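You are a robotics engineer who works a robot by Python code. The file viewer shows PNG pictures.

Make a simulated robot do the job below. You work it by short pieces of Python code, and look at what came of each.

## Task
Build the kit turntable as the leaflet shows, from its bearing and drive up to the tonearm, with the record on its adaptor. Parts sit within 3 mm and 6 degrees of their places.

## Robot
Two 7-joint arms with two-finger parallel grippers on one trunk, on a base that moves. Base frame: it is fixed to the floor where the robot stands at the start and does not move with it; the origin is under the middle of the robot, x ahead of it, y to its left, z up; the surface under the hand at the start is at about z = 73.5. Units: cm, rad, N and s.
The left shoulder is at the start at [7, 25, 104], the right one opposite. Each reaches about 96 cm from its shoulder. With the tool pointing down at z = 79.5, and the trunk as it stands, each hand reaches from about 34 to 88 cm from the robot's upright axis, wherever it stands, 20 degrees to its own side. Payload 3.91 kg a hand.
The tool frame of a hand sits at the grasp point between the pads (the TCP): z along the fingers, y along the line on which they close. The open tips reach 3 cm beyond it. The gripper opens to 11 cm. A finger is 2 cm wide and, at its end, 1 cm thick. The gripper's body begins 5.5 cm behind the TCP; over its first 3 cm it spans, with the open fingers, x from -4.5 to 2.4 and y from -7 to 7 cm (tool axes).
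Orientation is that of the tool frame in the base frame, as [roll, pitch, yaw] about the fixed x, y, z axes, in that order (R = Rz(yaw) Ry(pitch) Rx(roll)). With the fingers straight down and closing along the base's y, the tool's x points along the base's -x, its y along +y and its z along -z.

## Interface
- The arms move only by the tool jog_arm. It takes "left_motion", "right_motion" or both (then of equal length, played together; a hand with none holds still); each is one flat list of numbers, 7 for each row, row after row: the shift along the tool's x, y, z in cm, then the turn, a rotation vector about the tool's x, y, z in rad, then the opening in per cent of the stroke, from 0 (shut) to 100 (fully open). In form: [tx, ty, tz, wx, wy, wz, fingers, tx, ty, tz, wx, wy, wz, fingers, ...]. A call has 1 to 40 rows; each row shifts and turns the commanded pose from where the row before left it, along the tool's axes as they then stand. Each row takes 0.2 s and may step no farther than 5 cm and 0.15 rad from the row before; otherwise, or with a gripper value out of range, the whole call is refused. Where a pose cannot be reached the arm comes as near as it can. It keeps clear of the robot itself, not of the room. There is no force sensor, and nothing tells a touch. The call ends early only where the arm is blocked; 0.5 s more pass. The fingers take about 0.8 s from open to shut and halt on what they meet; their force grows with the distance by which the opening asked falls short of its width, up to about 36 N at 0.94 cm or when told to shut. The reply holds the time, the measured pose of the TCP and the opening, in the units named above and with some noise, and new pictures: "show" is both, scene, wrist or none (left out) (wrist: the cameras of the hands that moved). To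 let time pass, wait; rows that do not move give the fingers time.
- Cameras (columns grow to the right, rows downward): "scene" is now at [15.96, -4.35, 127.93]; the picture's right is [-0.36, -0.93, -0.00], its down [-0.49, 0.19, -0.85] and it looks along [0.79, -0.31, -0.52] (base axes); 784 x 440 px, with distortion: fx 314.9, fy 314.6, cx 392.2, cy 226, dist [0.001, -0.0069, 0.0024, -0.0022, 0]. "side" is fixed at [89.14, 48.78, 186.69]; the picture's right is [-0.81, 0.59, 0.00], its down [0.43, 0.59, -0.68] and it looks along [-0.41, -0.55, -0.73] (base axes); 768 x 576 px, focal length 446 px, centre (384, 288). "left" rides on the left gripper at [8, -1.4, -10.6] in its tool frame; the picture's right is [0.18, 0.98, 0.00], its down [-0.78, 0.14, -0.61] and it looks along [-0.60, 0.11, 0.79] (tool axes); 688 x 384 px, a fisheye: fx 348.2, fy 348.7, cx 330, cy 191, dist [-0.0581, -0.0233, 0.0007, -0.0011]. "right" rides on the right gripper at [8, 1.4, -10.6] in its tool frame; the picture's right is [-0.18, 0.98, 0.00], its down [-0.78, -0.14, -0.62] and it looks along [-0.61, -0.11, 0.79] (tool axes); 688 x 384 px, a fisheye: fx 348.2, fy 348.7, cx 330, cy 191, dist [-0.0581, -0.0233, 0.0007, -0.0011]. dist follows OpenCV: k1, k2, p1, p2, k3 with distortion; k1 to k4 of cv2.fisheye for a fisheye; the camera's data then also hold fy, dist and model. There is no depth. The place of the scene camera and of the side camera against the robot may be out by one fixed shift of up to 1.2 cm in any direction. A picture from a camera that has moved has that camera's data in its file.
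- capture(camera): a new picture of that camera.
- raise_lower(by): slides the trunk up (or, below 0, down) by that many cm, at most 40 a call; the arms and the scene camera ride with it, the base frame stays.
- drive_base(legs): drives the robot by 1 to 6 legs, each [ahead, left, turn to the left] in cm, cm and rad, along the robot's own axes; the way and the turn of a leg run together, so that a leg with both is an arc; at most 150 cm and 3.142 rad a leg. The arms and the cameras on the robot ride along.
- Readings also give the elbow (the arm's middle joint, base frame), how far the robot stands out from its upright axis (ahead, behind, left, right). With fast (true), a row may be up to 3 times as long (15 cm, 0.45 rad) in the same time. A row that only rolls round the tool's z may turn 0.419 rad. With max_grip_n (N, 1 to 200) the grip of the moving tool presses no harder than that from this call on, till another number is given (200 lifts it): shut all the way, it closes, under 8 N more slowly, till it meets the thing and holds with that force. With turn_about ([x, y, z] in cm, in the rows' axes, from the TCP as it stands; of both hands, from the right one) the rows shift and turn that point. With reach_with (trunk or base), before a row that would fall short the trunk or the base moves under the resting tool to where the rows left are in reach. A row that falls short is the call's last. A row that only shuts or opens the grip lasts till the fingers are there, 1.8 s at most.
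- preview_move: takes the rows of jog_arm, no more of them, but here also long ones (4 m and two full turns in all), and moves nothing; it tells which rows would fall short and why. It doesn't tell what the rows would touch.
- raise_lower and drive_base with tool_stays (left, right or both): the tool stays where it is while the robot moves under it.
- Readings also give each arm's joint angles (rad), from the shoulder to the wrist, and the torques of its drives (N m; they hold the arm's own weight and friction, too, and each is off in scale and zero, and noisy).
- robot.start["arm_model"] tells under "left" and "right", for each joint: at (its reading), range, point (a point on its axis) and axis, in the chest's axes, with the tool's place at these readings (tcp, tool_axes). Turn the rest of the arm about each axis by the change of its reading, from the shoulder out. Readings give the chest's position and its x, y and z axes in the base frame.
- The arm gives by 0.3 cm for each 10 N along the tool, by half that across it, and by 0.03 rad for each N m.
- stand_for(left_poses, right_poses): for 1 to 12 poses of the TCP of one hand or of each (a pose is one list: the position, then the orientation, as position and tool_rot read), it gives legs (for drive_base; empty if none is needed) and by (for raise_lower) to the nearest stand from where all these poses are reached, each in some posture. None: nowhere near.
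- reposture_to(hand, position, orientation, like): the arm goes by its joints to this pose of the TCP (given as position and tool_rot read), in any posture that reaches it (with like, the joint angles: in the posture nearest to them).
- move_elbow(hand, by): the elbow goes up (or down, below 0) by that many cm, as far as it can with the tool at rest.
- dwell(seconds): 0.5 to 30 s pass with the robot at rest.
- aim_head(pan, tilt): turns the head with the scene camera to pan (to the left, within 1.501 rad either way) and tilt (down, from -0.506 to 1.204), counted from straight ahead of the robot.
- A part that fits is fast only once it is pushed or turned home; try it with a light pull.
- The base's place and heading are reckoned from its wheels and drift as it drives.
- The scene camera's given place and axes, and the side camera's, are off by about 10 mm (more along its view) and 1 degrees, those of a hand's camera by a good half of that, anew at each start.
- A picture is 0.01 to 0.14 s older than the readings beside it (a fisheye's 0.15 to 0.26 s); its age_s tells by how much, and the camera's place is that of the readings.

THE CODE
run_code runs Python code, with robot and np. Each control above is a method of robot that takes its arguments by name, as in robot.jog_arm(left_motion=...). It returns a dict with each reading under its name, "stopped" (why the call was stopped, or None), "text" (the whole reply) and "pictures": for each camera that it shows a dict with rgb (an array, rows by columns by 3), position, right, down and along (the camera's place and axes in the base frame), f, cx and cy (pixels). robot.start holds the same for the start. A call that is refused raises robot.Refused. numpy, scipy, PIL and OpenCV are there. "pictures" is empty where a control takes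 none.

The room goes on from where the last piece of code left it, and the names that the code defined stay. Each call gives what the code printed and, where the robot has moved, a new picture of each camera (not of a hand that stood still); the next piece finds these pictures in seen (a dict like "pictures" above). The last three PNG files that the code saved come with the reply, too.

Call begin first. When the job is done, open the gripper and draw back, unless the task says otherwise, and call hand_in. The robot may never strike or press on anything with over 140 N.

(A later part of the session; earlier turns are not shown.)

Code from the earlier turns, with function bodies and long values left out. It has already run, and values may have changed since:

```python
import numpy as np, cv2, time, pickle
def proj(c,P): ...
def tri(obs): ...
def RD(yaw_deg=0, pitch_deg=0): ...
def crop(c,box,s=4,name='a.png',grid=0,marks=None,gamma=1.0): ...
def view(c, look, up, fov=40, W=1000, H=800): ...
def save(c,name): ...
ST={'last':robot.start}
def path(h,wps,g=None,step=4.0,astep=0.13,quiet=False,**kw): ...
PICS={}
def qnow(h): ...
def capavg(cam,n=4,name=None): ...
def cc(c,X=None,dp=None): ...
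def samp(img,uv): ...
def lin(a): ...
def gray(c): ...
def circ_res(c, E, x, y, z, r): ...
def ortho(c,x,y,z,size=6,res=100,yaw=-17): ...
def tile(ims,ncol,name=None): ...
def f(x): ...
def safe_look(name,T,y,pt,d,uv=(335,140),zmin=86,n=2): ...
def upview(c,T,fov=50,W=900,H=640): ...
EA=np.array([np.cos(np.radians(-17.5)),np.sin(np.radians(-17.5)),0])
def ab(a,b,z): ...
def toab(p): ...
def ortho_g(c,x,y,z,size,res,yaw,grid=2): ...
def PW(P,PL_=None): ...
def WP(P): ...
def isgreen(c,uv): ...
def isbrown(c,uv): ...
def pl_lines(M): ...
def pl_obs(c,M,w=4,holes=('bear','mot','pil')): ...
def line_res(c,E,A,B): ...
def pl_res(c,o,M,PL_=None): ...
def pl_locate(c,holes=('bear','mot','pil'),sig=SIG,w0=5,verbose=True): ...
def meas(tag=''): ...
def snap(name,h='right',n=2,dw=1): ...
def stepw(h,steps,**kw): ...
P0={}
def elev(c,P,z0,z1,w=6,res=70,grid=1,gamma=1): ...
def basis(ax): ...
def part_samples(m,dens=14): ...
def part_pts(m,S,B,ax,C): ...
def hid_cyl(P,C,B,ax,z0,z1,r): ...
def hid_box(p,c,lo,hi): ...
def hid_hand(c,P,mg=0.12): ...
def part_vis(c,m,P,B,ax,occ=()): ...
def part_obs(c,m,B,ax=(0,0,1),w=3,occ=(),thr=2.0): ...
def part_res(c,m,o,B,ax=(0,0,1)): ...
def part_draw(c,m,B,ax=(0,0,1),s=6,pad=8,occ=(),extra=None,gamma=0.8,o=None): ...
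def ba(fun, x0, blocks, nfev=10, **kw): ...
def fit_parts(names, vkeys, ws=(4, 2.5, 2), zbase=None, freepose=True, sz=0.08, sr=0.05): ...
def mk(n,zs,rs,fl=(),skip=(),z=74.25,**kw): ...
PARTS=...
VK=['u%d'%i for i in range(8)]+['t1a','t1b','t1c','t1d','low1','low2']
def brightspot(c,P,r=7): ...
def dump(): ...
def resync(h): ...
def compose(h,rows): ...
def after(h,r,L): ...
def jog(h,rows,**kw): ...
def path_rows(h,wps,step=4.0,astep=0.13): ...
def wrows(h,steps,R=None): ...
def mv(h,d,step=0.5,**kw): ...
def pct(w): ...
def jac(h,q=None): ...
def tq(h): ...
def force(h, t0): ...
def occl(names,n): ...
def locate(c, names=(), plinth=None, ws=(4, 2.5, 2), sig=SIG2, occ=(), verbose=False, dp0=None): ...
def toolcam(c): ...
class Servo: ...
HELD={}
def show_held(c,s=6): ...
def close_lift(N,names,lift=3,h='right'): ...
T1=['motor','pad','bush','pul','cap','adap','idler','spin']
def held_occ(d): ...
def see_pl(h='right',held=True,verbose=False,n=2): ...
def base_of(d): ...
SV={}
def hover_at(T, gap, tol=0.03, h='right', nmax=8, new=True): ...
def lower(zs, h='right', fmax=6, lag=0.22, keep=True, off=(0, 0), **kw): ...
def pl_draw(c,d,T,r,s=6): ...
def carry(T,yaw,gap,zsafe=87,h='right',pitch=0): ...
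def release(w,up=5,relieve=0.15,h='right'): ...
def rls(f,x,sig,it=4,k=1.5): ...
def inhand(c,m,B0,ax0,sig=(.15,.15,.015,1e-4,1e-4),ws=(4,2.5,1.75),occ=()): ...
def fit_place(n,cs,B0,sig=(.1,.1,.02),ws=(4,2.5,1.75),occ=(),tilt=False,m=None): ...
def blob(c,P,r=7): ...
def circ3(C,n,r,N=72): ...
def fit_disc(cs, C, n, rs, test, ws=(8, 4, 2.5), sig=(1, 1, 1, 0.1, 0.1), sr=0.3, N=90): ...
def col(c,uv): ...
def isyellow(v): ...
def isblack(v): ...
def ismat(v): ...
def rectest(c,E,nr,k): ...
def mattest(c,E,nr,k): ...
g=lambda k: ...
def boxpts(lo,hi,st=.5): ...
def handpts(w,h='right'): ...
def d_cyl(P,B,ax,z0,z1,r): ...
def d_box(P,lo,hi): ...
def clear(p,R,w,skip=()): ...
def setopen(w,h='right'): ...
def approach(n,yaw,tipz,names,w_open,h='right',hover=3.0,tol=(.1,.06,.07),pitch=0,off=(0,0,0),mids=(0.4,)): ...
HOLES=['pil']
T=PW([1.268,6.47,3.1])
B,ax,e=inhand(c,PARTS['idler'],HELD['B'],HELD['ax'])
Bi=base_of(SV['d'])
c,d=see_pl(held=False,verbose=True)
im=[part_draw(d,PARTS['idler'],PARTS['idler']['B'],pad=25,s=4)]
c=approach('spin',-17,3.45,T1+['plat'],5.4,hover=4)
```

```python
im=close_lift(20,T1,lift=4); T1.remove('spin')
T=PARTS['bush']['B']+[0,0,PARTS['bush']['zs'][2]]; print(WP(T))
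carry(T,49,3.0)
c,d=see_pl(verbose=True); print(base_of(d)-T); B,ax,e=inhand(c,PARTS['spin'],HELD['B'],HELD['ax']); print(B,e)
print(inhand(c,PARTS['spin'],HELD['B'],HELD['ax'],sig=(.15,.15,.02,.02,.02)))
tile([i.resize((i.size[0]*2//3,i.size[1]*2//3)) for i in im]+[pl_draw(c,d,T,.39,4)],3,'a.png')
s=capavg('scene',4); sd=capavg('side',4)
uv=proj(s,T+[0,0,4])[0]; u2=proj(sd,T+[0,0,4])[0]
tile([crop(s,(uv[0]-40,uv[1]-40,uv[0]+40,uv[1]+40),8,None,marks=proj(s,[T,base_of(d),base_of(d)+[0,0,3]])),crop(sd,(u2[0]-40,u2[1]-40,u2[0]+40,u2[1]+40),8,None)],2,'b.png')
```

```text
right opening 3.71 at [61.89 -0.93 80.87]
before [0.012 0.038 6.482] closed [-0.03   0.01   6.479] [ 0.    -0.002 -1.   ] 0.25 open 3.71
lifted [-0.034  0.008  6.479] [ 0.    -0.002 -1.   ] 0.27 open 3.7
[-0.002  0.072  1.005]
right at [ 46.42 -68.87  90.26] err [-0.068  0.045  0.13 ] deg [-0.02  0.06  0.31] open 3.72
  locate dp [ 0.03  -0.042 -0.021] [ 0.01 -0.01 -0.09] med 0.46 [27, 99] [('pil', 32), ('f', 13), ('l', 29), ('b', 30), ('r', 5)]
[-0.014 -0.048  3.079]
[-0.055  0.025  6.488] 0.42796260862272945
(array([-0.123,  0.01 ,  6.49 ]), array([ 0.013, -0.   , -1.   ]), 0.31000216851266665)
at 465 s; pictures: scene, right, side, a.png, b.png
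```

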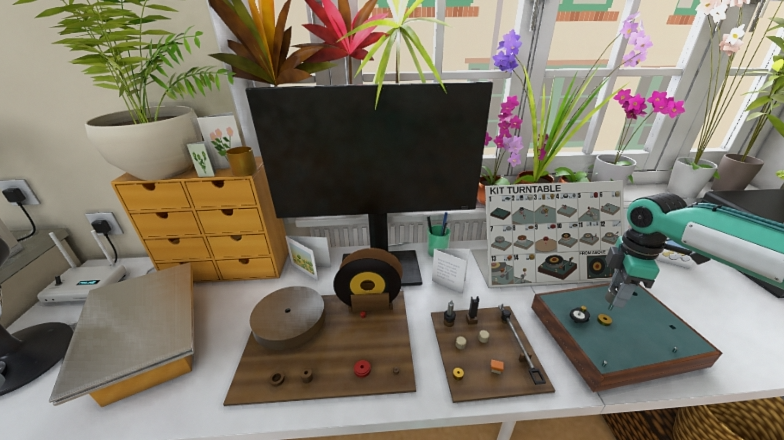

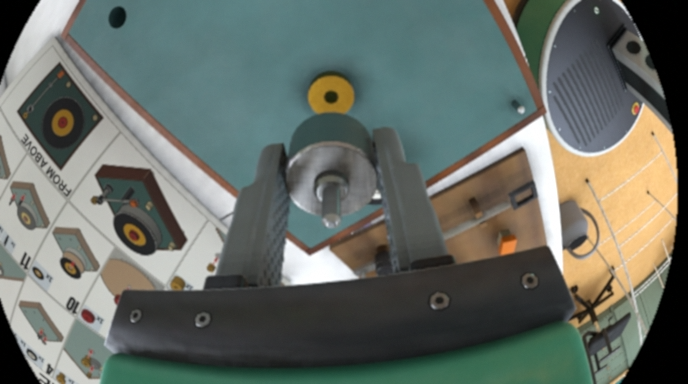

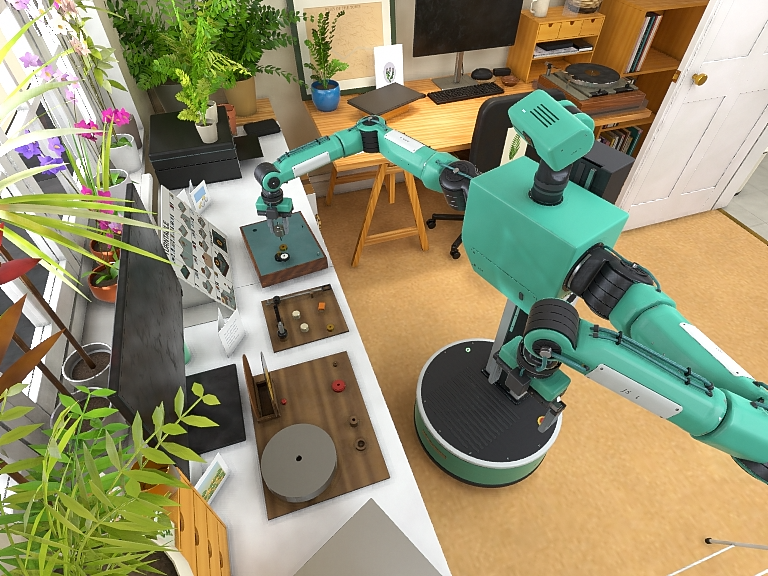

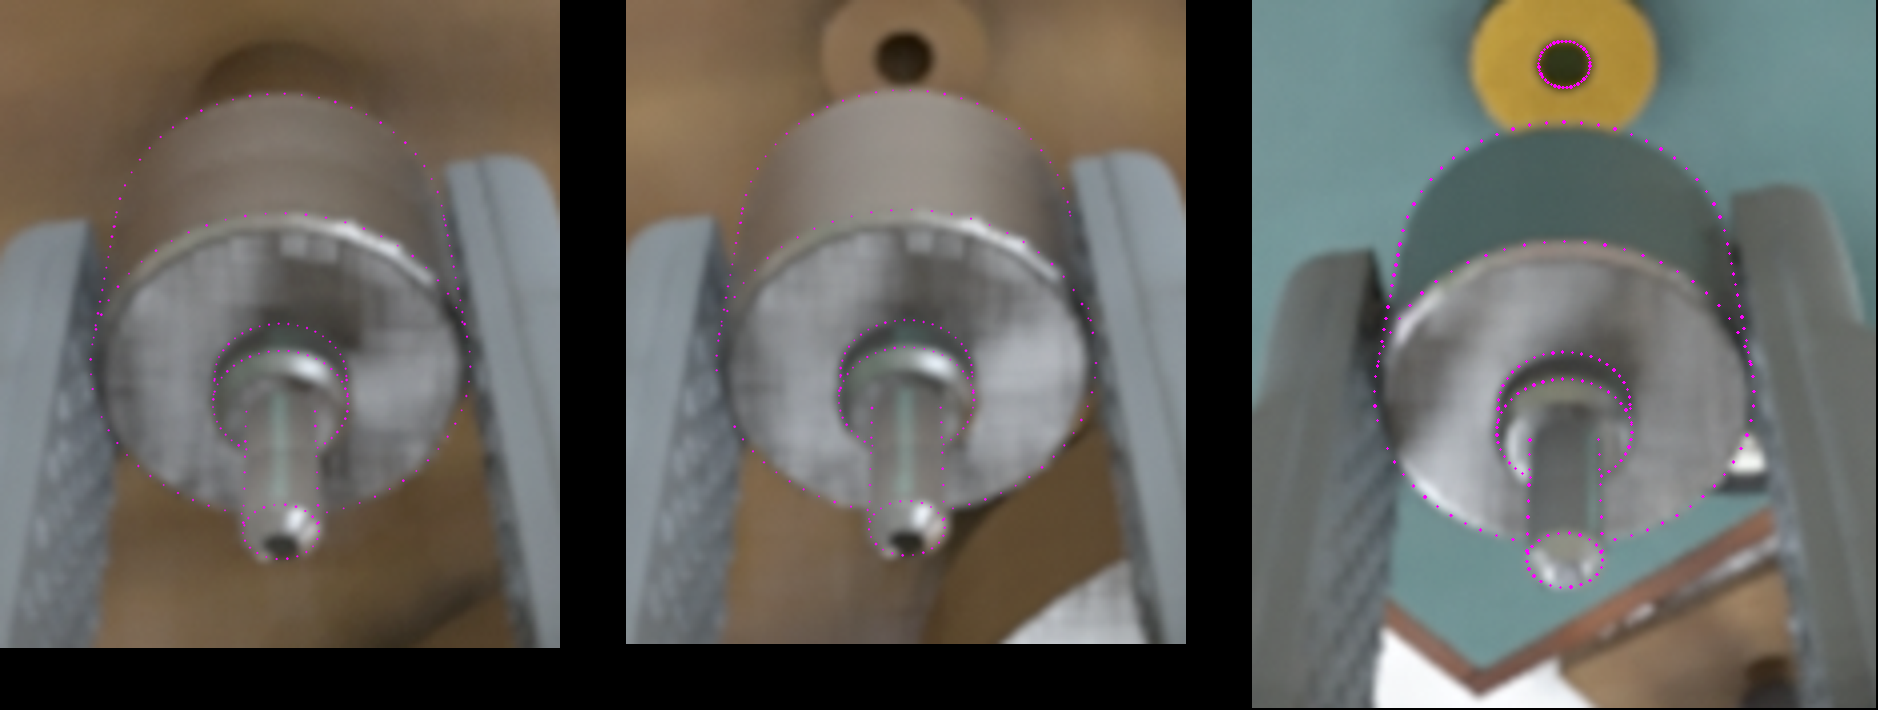

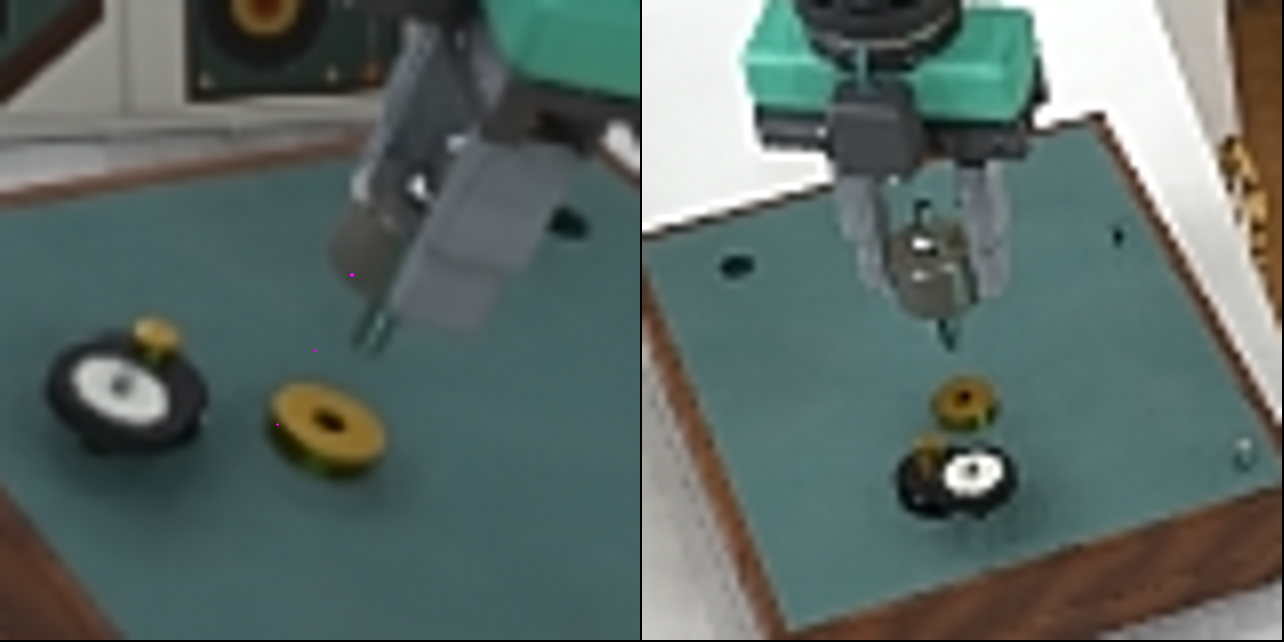

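```python
HELD['B']=np.array([-0.05,0.014,6.485])
c,d=hover_at(T,0.3,tol=0.035,nmax=5); im=[pl_draw(c,d,T,.39,4)]
ok=lower([-0.1,-0.35,-0.8,-1.4,-2.0,-2.5,-2.7,-2.9,-3.05]); im.append(pl_draw(SV['c'],SV['d'],T,.39,4)); tile(im,2,'a.png')
```

```text
locate dp [ 0.03  -0.043 -0.02 ] [ 0.02  0.01 -0.08] med 0.43 [27, 99] [('pil', 32), ('f', 13), ('l', 29), ('b', 30), ('r', 5)]
  base-target [-0.01  -0.032  3.073] tilt [ 0.17 -0.08]
  base-target [0.036 0.115 0.724] tilt [ 0.2  -0.08]
  base-target [0.032 0.054 0.36 ] tilt [ 0.2  -0.08]
  base-target [-0.03   0.084  0.304] tilt [ 0.19 -0.08]
  base-target [-0.021 -0.009  0.264] tilt [ 0.18 -0.08]
  aim -0.10 base [ 0.004 -0.025 -0.043] F [-0.4 -0.1  0.5] slip [-0.02  0.01  0.04]
  aim -0.35 base [ 0.036  0.019 -0.354] F [ 0.6  0.7 -0.1] slip [-0.01  0.01  0.02]
  aim -0.80 base [-0.008  0.025 -0.822] F [-0.2  0.8  0.1] slip [0.   0.01 0.01]
  aim -1.40 base [ 0.053 -0.011 -1.432] F [-0.2 -0.1  0.1] slip [0.   0.01 0.01]
  aim -2.00 base [-0.028 -0.005 -2.041] F [-0.5 -0.3  0.9] slip [ 0.02  0.02 -0.02]
  aim -2.50 base [ 0.001 -0.046 -2.498] F [-0.4 -0.2  0.6] slip [ 0.01  0.02 -0.  ]
  aim -2.70 base [ 0.021  0.002 -2.697] F [ 0.6  1.3 -0.3] slip [0.   0.01 0.  ]
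  aim -2.90 base [ 0.029  0.004 -2.811] F [ 0.7  2.1 -1.5] slip [0.   0.02 0.  ]
  aim -3.05 base [ 0.03   0.001 -2.824] F [ 1.   2.1 -3.7] slip [ 0.01  0.02 -0.01]
  held up
at 481 s; pictures: scene, right, side, a.png
```

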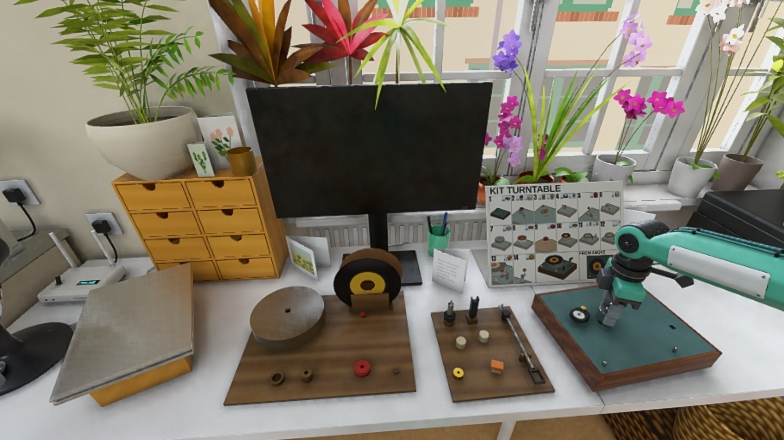

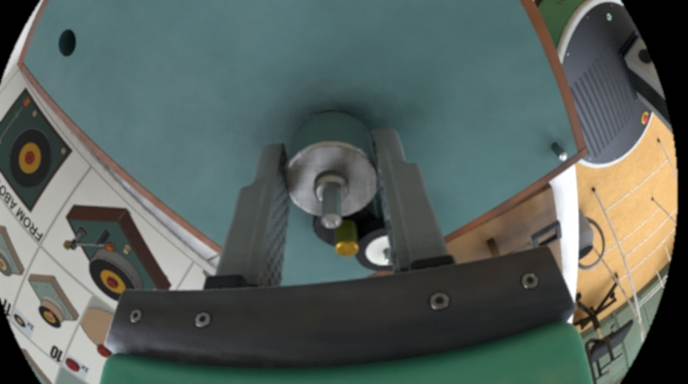

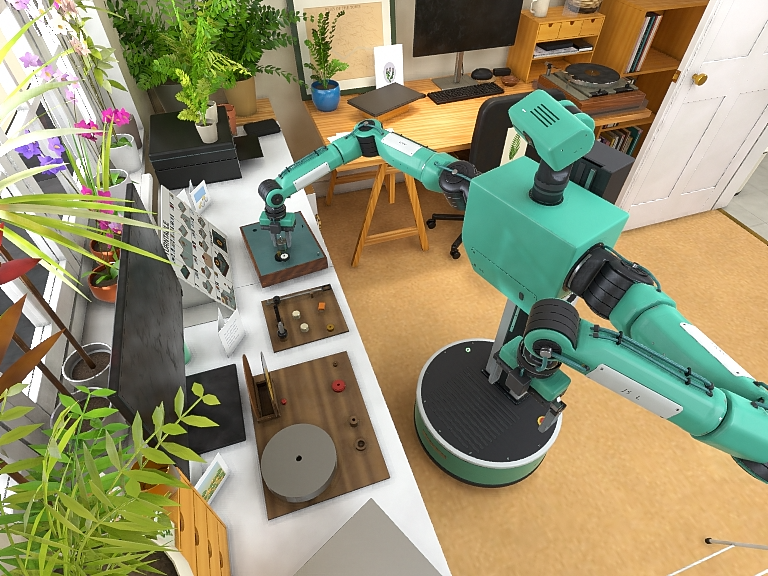

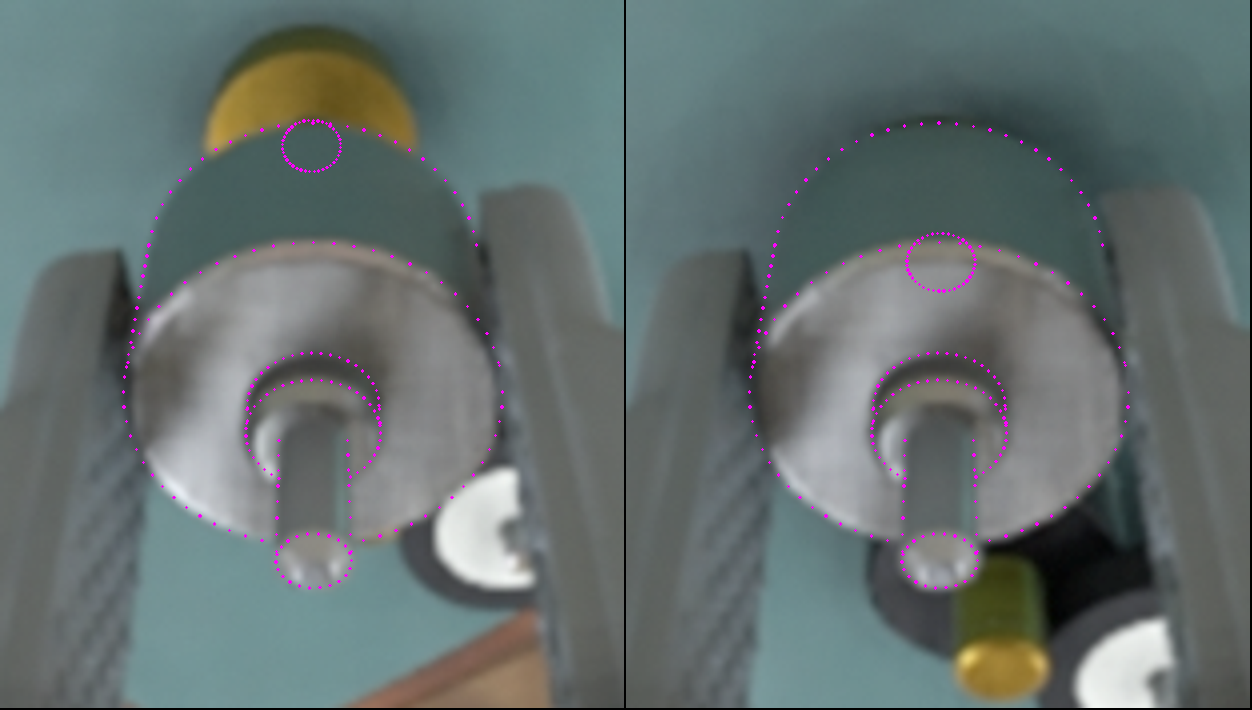

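```python
Bs=base_of(SV['d']); release(5.2,7,relieve=0.2)
PARTS['spin']['B']=Bs; ONPL=['sh1','sh2','idler']
c,d=see_pl(held=False,verbose=True); PICS['sA']=c
PARTS['spin']['B']=fit_place('spin',[d],Bs); print(WP(PARTS['spin']['B']))
im=[part_draw(d,PARTS['spin'],PARTS['spin']['B'],pad=25,s=4)]
R=RD(-17.5,22); off=EA*0.2; G=PARTS['cap']['B']+[0,0,.56]-R[:,2]*3.04+off
for dz in(0,1,3,6,12): print(dz,{k:round(float(v),2) for k,v in clear(G+[0,0,dz],R,2.3,('cap',)).items() if v<4})
path('right',[((47,-65,95),None),((58,-25,93),RD(-17.5,10)),(G-EA*5+[0,0,7],R),(G-EA*1+[0,0,4],R)],step=3.5)
c=approach('cap',-17.5,.56,T1+['plat'],2.3,hover=2.5,pitch=22,off=off,mids=(1.2,0.4),tol=(.1,.06,.06)); im.append(show_held(c)); print(HELD['B'],HELD['ax']); tile(im,2,'a.png')
```

```text
right opening 5.22 at [ 46.57 -68.81  84.35]
  locate dp [ 0.021 -0.037 -0.121] [ 0.07  0.02 -0.05] med 0.3 [27, 127] [('pil', 25), ('f', 12), ('l', 30), ('b', 31), ('r', 4)]
[-0.104  0.013 -1.822]
0 {'rec': 1.25, 'rack': 0.67, 'tray': 0.19}
1 {'rec': 1.26, 'rack': 0.67, 'tray': 1.19}
3 {'rec': 1.27, 'rack': 0.67, 'tray': 3.19}
6 {'rec': 1.29, 'rack': 1.09}
12 {'rec': 1.32}
right at [ 72.33 -16.53  81.91] err [0.056 0.2   0.205] deg [-0.27 -0.04  0.01] open 5.22
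right opening 2.33 at [ 72.34 -16.53  81.92]
  locate dp [ 0.016 -0.089 -0.102] [-0.07 -0.04 -0.03] med 0.36 [53, 66] []
hover err [ 0.129 -0.028  0.037]
  z 1.2 err [-0.076  0.084  0.032] rot [ 0.25 -0.14 -0.02]
  z 0.4 err [ 0.029  0.047 -0.104] rot [ 0.34 -0.04  0.09]
  z 0 err [ 0.012  0.018 -0.072] rot [ 0.27 -0.07  0.06]
  z 0 err [ 0.017  0.019 -0.069] rot [ 0.26 -0.11  0.05]
  z 0 err [ 0.019  0.016 -0.069] rot [ 0.28 -0.09  0.05]
  z 0 err [-0.025  0.006  0.02 ] rot [ 0.18 -0.12 -0.04]
[ 0.414 -0.018  3.456] [-0.376  0.004 -0.927]
at 500 s; pictures: scene, right, side, a.png
```

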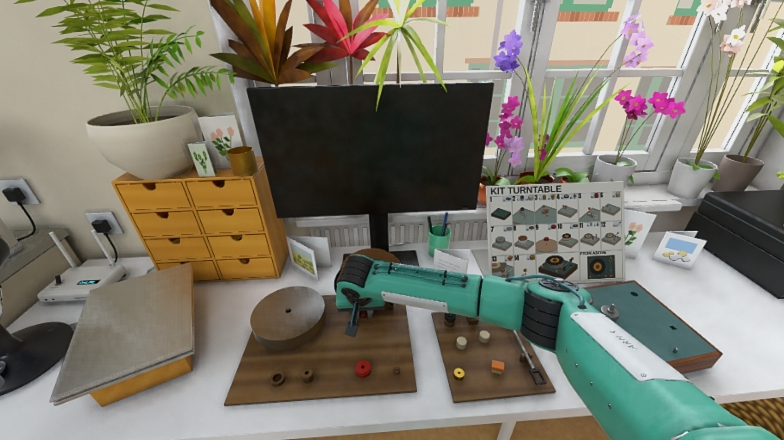

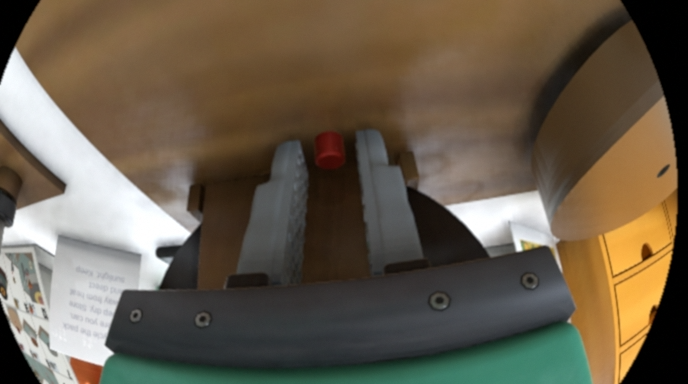

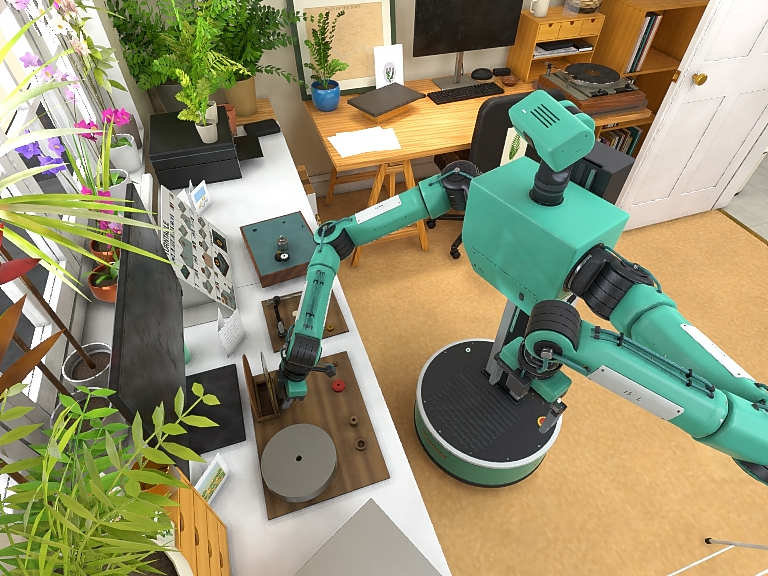

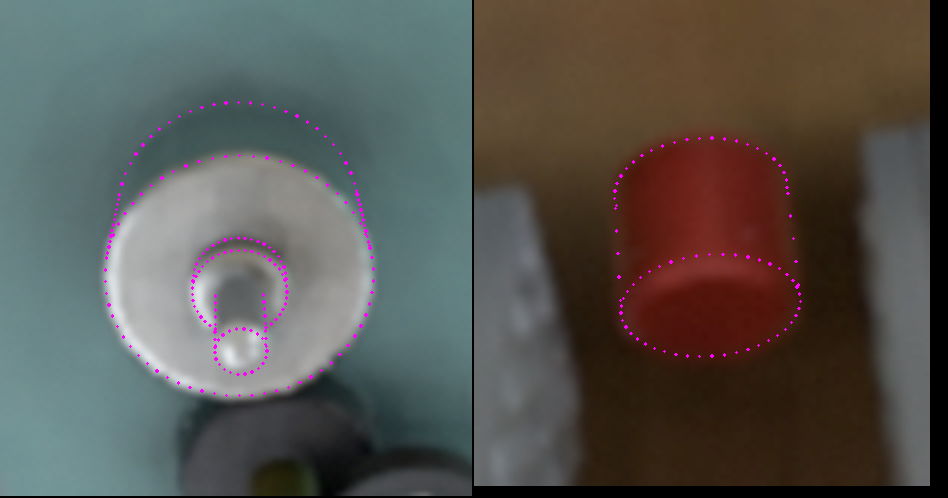

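```python
print(c['dp'])
im=close_lift(10,T1,lift=2); T1.remove('cap')
mv('right',-EA*7+[0,0,4],1.5)
T=PW([1.268,6.47,3.1])
carry(T,-60,3.0,zsafe=89,pitch=22)
ONPL=['sh1','sh2','idler','pul']
c,d=see_pl(verbose=True); print(base_of(d)-T, inhand(c,PARTS['cap'],HELD['B'],HELD['ax']),ST['last']['right_elbow'])
im.append(pl_draw(c,d,T,.22,6)); tile(im,3,'a.png')
```

```text
[ 0.063  0.038 -0.066  0.001  0.001 -0.001]
right opening 1.22 at [ 73.15 -17.04  77.75]
before [ 0.414 -0.018  3.456] closed [0.428 0.009 3.455] [-0.376  0.004 -0.927] 0.26 open 1.22
lifted [0.445 0.009 3.455] [-0.376  0.004 -0.927] 0.34 open 1.22
right at [ 48.47 -62.09  89.07] err [-0.053 -0.003 -0.047] deg [0.24 0.04 0.13] open 1.22
  locate dp [ 0.06  -0.032 -0.04 ] [-0.02 -0.15  0.12] med 0.32 [29, 147, 28] [('f', 34), ('l', 18), ('b', 18)]
[-0.001 -0.004  2.901] (array([0.409, 0.021, 3.453]), array([-0.376,  0.004, -0.927]), 0.24966044489477945) [9.42, -65.04, 113.77]
at 512 s; pictures: scene, right, side, a.png
```

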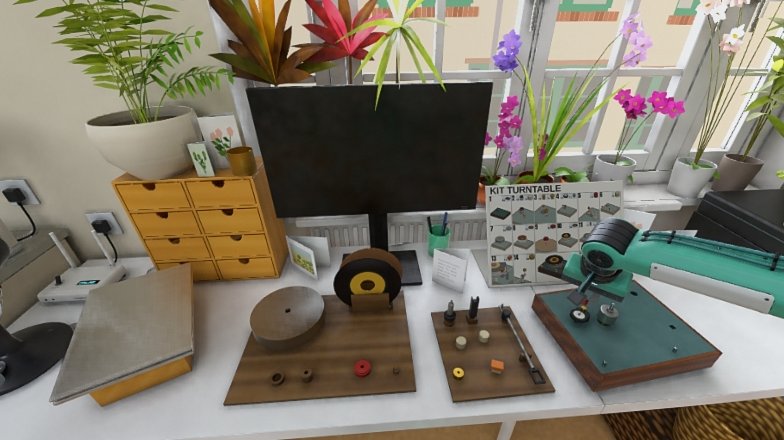

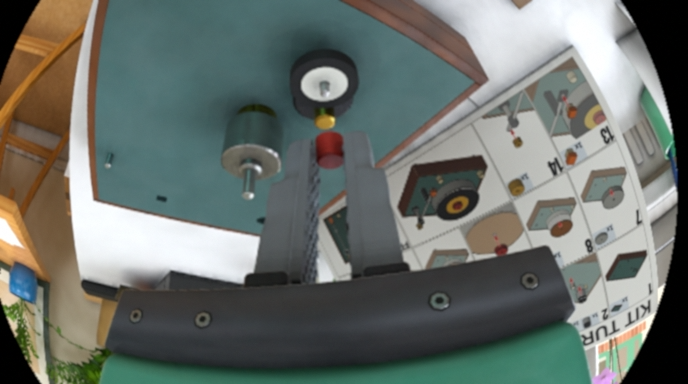

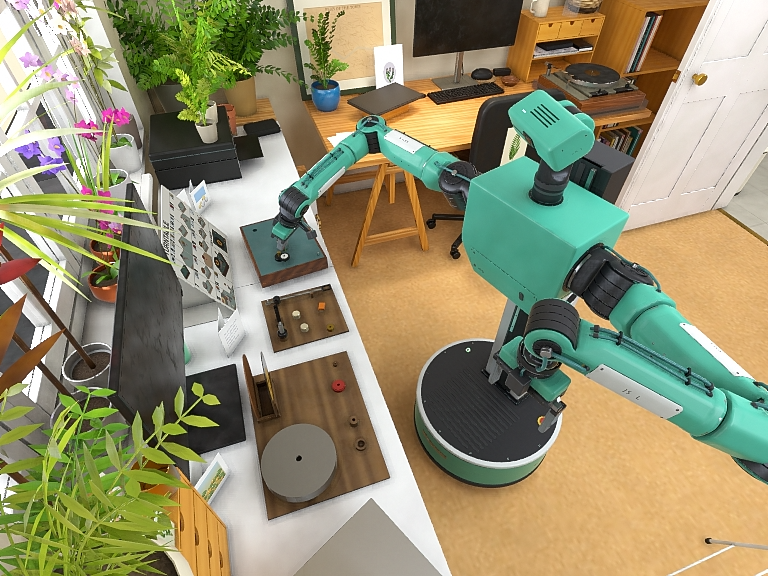

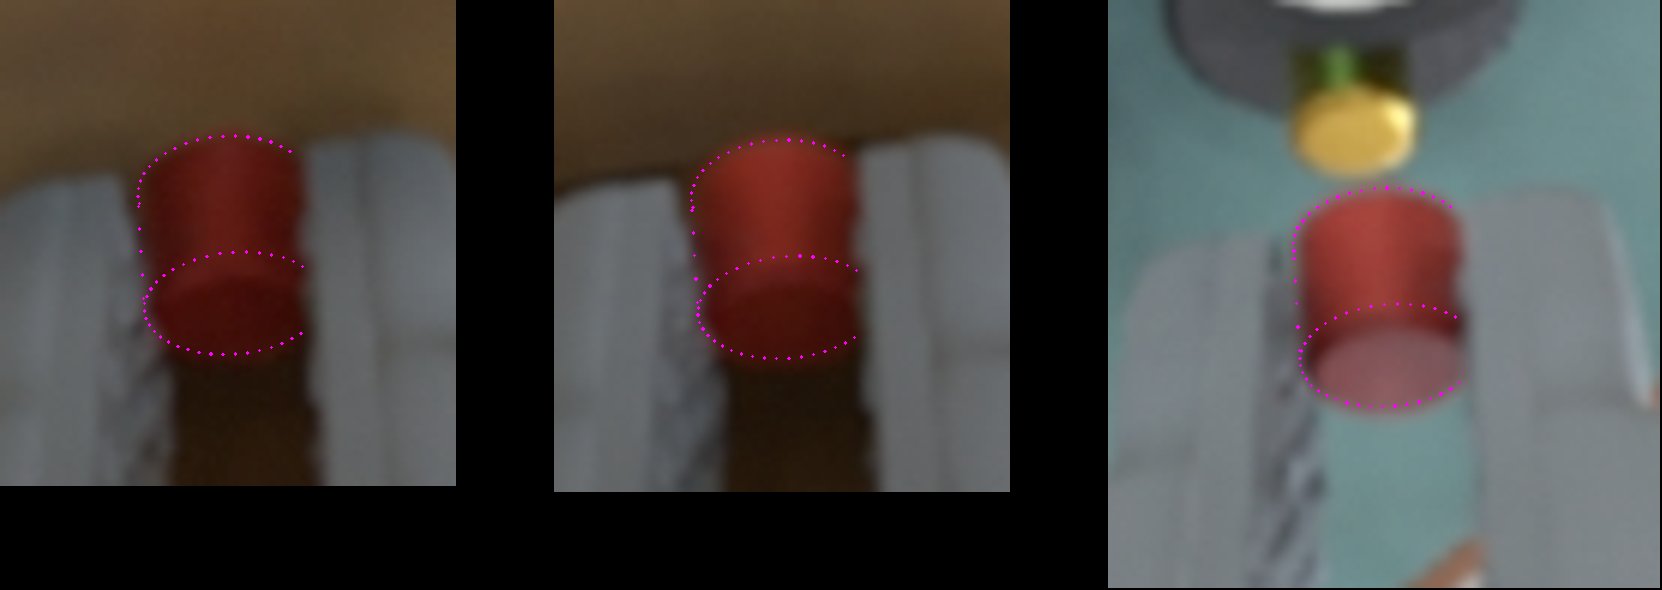

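```python
HELD['B']=np.array([0.425,0.015,3.454])
c,d=hover_at(T,0.25,tol=0.035,nmax=6); im=[pl_draw(c,d,T,.22,6)]
ok=lower([-0.1,-0.3,-0.5,-0.7,-0.85,-1.0]); im.append(pl_draw(SV['c'],SV['d'],T,.22,6)); tile(im,2,'a.png')
```

```text
locate dp [ 0.053 -0.017 -0.035] [-0.03 -0.14  0.13] med 0.34 [29, 147, 29] [('f', 34), ('l', 18), ('b', 18)]
  base-target [ 0.017 -0.003  2.915] tilt [ 0.22 -0.1 ]
  base-target [-0.094 -0.017  0.715] tilt [ 0.24 -0.09]
  base-target [-0.067  0.022  0.252] tilt [ 0.23 -0.07]
  base-target [-0.075 -0.002  0.224] tilt [ 0.22 -0.08]
  base-target [ 0.005 -0.06   0.208] tilt [ 0.22 -0.11]
  base-target [-0.052  0.065  0.179] tilt [ 0.23 -0.06]
  base-target [-0.059  0.035  0.257] tilt [ 0.22 -0.09]
  aim -0.10 base [ 0.008 -0.013 -0.108] F [ 0.2 -0.5  0.2] slip [ 0.01 -0.   -0.04]
  aim -0.30 base [-0.004 -0.02  -0.332] F [ 0.2 -0.6 -0.1] slip [ 0.01 -0.   -0.05]
  aim -0.50 base [ 0.028  0.042 -0.525] F [-0.   0.   0.1] slip [ 0.    0.01 -0.01]
  aim -0.70 base [ 0.015  0.011 -0.711] F [ 0.  -0.1  0.1] slip [ 0.01  0.02 -0.04]
  aim -0.85 base [ 0.043 -0.008 -0.74 ] F [ 2.  -0.6 -1.8] slip [ 0.01  0.02 -0.04]
  aim -1.00 base [ 0.041  0.    -0.737] F [ 1.   0.  -4.6] slip [ 0.01  0.02 -0.04]
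  held up
at 526 s; pictures: scene, right, side, a.png
```

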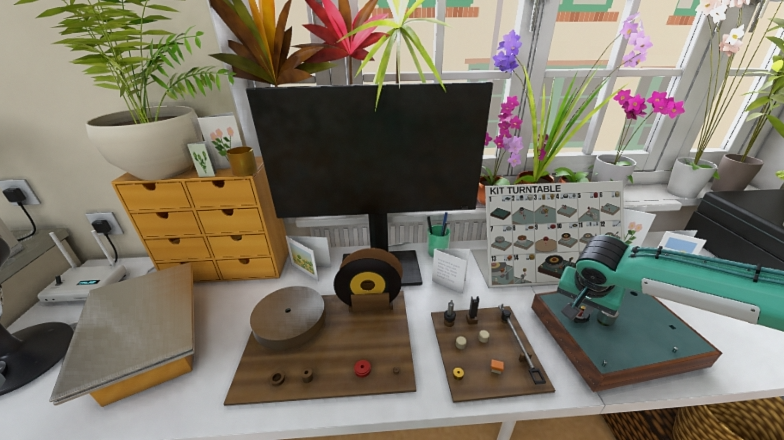

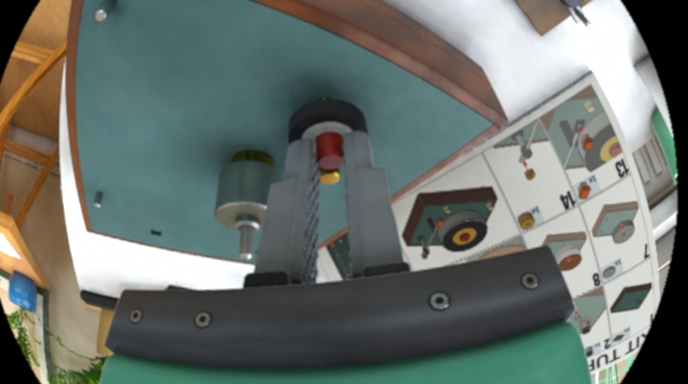

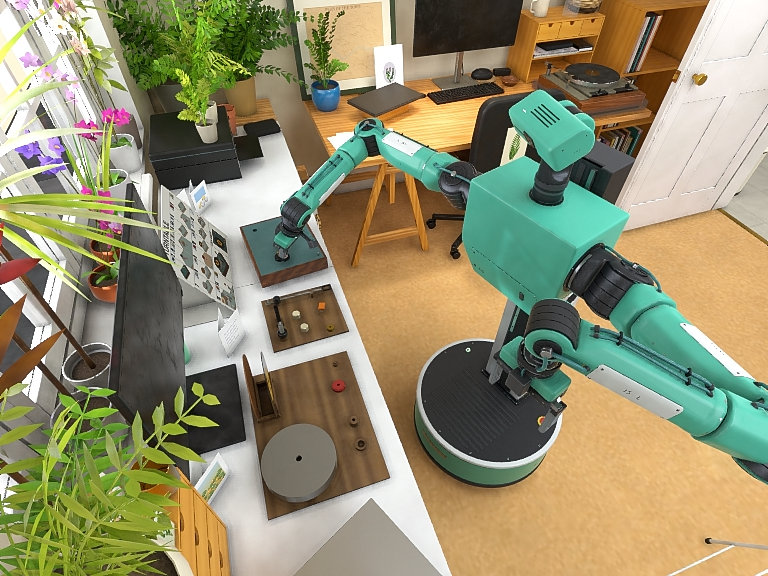

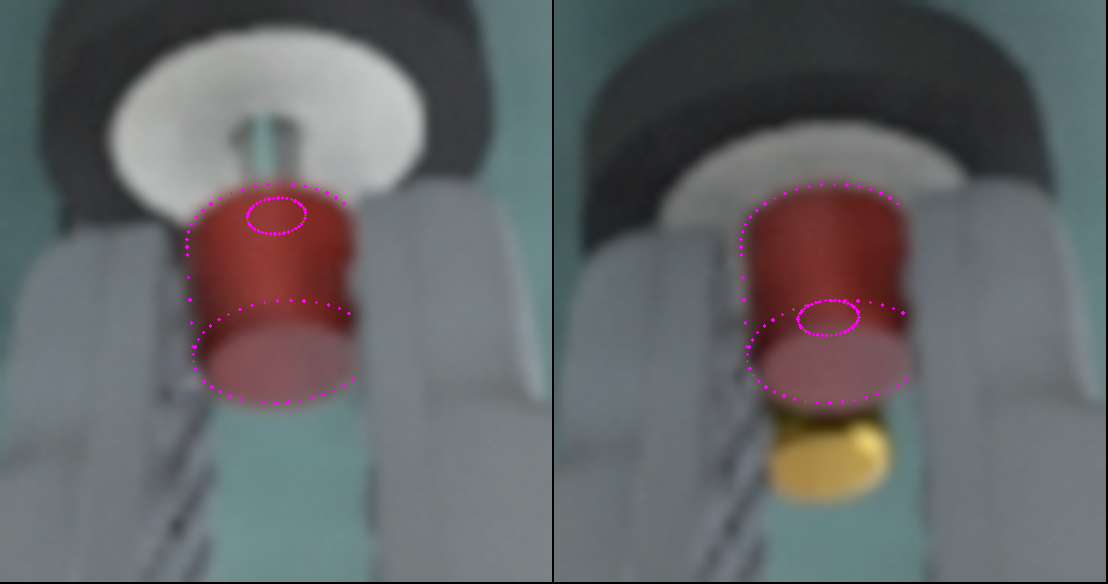

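```python
Bc=base_of(SV['d']); release(2.4,8,relieve=0.25); PARTS['cap']['B']=Bc; setopen(11)
ONPL=['sh1','sh2']; DRV=['motor','pul','idler','cap','spin','bush']
ds=[]
for k,(y,pt,dd) in {'dA':(-60,15,22),'dB':(-11,28,24),'dC':(50,10,22),'dD':(-11,-25,22)}.items():
    c=safe_look(k,PW([1,3,2.5]),y,pt,dd,uv=(335,110 if pt>0 else 170),zmin=87.5,n=3); ds.append(locate(c,ONPL,HOLES,verbose=True,occ=occl(DRV,None)))
for n in DRV[:5]:
    oc=occl(DRV,n); B,tl=fit_place(n,ds,PARTS[n]['B'],sig=(.15,.15,.1),tilt=True,occ=oc,ws=(3,2,1.75)); B2=fit_place(n,ds,PARTS[n]['B'],sig=(.15,.15,.1),occ=oc,ws=(3,2,1.75)); PARTS[n]['B']=B2; print(n,WP(B),tl.round(1),WP(B2))
tile([view(d,PW([1,3,2.5]),(0,0,1),42,800,600)['rgb'] for d in ds],2,'a.png')
```

```text
right opening 2.45 at [ 48.55 -62.12  85.43]
right opening 10.96 at [ 48.53 -62.11  93.41]
dA [ 46.38 -63.11  90.84] [ 0.15  0.14 -0.11] [ 0.986  1.618 -1.14   1.836  1.3   -1.34   1.319]
  locate dp [-0.082 -0.006  0.084] [-0.01  0.04  0.04] med 0.24 [29] [('pil', 32), ('f', 32), ('l', 19), ('b', 31)]
dB [ 41.11 -65.04  91.15] [-0.13 -0.18 -0.02] [ 1.021  1.916 -1.354  1.963  1.45  -0.749  0.351]
  locate dp [0.012 0.071 0.004] [ 0.03 -0.15  0.08] med 0.31 [29] [('pil', 32), ('f', 13), ('l', 29), ('r', 17)]
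dC [ 46.47 -68.45  91.17] [ 0.07 -0.13 -0.05] [ 1.044  1.607 -1.175  1.501  1.751 -1.342 -1.005]
  locate dp [-0.017  0.058 -0.067] [ 0.05 -0.01 -0.03] med 0.16 [27] [('f', 9), ('l', 32), ('b', 40)]
dD [ 47.44 -65.49  90.86] [0.02 0.09 0.06] [ 1.204  1.319 -1.248  1.286  1.56  -1.943  0.159]
  locate dp [ 0.069 -0.027 -0.012] [0.11 0.04 0.03] med 0.19 [29] [('f', 25), ('l', 35), ('r', 29)]
motor [ 2.398  4.325 -2.939] [ 2.7 -0.3] [ 2.555  4.342 -2.925]
pul [2.545 4.399 1.296] [ 0.3 -0.1] [2.552 4.398 1.296]
idler [1.258 6.472 1.549] [ 0.2 -0. ] [1.26  6.472 1.55 ]
cap [1.319 6.442 2.39 ] [0.3 0.2] [1.318 6.445 2.407]
spin [ 0.     0.096 -1.787] [-1.1 -0.4] [-0.098  0.039 -1.778]
at 540 s; pictures: scene, right, side, a.png
```

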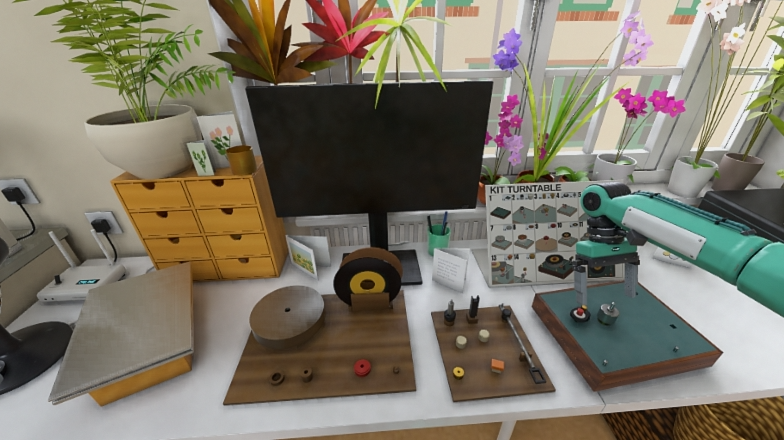

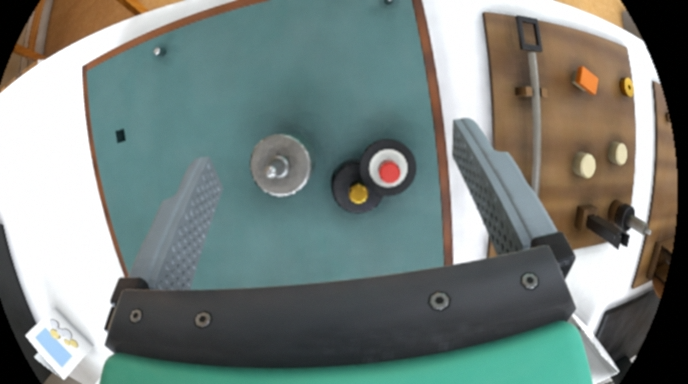

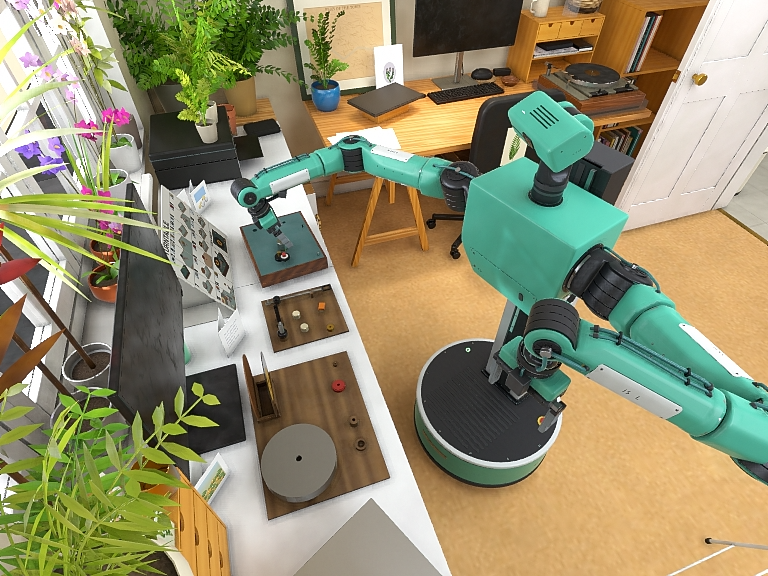

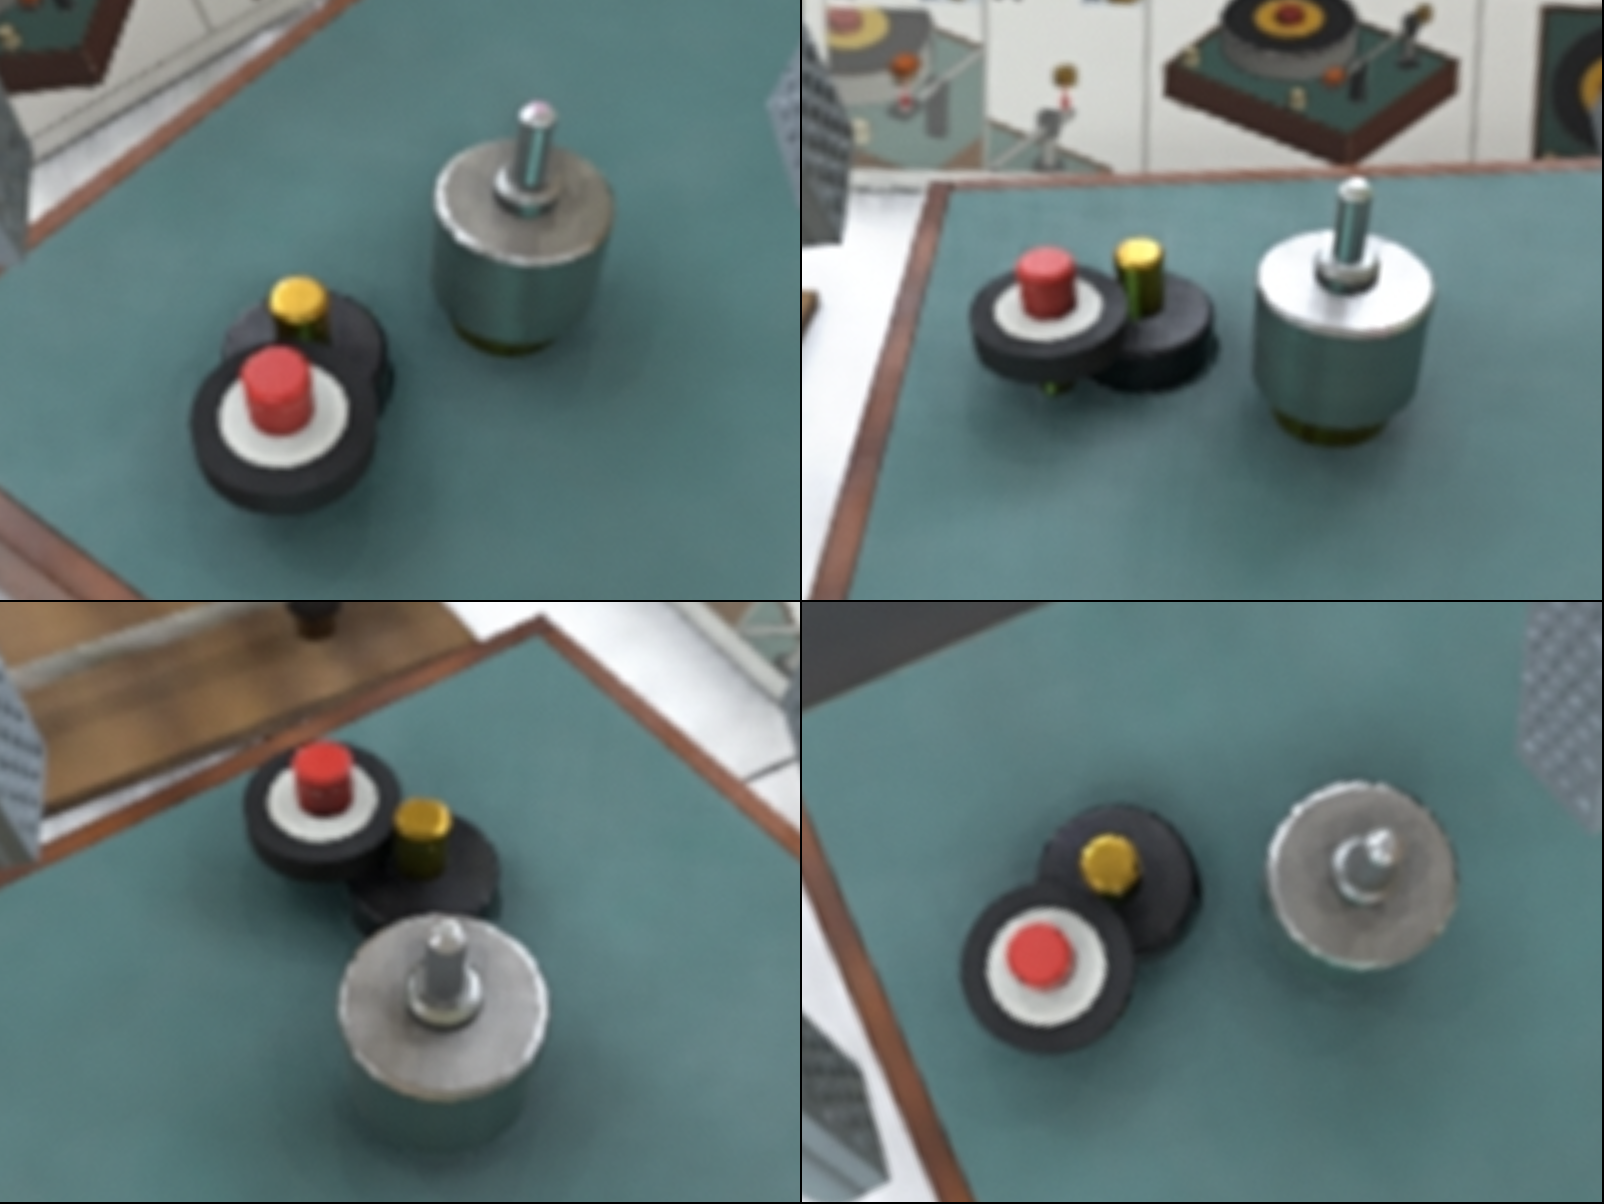

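```python
g=lambda k:cc(PICS[k])
P0['k1'],e=tri([(g('t2a'),(397,167)),(g('t2e'),(355,217)),(g('t2d'),(303,32))]); print(P0['k1'],e)
P0['k2'],e=tri([(g('t2a'),(330,191)),(g('t2e'),(331,170)),(g('t2d'),(336,108))]); print(P0['k2'],e)
P0['wt'],e=tri([(g('t2a'),(424,80)),(g('t2e'),(435,224)),(g('t2d'),(192,27))]); print(P0['wt'],e)
P0['pillar'],e=tri([(g('t2b'),(446,170)),(g('t2d'),(421,20)),(g('t2e'),(283,282))]); print(P0['pillar'],e)
path('right',[((48,-60,93),RD(-17)),((50,-42,90),RD(-17))],quiet=True)
safe_look('v0',(55,-41,75.5),-17,-20,21,zmin=85.5,n=3)
safe_look('v1',(56,-41,75.5),45,0,21,zmin=85.5,n=3)
safe_look('v2',(64,-42,77),45,10,20,zmin=85.5,n=3)
safe_look('v3',(64,-42,77),-17,-10,20,zmin=85.5,n=3)
safe_look('v4',(62,-44,77),-80,10,21,zmin=85.5,n=3)
safe_look('v5',(50,-42,75),-80,-10,21,zmin=84,n=3)
R=RD(-10,42)
path('right',[(ab(48,-22,90),R),(ab(48,-22,81.5),R)]); c=snap('low3',n=3); print(qnow('right'),ST['last']['right_elbow'])
save(upview(c,ab(66,-22,77),60,1400,700),'a.png')
tile([PICS['v%d'%i]['rgb'][:300,100:600] for i in range(6)],3,'b.png')
```

```text
[ 56.854 -36.556  75.21 ] [1.4, 1.3, 0.4]
[ 56.303 -42.732  75.657] [1.5, 1.5, 0.7]
[ 50.14  -31.85   75.278] [0.1, 0.4, 0.5]
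[ 63.815 -37.448  81.649] [5.9, 2.6, 3.7]
v0 [ 55.05 -40.42  89.04] [ 0.25 -0.04  0.15] [ 1.161  1.037 -1.173  1.587  1.623 -1.85   0.845]
v1 [ 51.57 -44.48  88.7 ] [-0.17 -0.08 -0.12] [ 1.073  1.276 -1.154  1.878  1.417 -1.552 -0.213]
v2 [ 58.39 -46.7   88.63] [-0.02  0.08 -0.16] [ 1.063  1.216 -1.1    1.669  1.466 -1.415 -0.38 ]
v3 [ 62.08 -40.96  88.8 ] [ 0.06 -0.01  0.09] [ 1.194  0.935 -1.155  1.44   1.456 -1.77   0.761]
v4 [ 61.28 -36.54  88.81] [-0.01  0.14  0.02] [ 1.161  0.916 -1.168  1.679  1.176 -1.751  2.072]
v5 [ 50.08 -39.49  87.17] [ 0.04  0.1  -0.01] [ 0.923  1.25  -1.021  1.918  1.524 -1.492  2.004]
!! stopped/short: None ['right hand out of reach, approached as far as the arm can: row 10 (row 10: joint 4 at its end (1 is at the shoulder); short by 0.7 cm and 0.087 rad)'] [ 2.53 -0.93  7.81]
right at [ 41.69 -36.35  89.31] err [ 2.527 -0.934  7.81 ] deg [  8.89   8.86 -14.61] open 10.96
[ 0.813  1.461 -1.127  2.513  0.726 -1.34   1.618] [12.23, -64.66, 110.56]
at 559 s; pictures: scene, right, side, a.png, b.png
```

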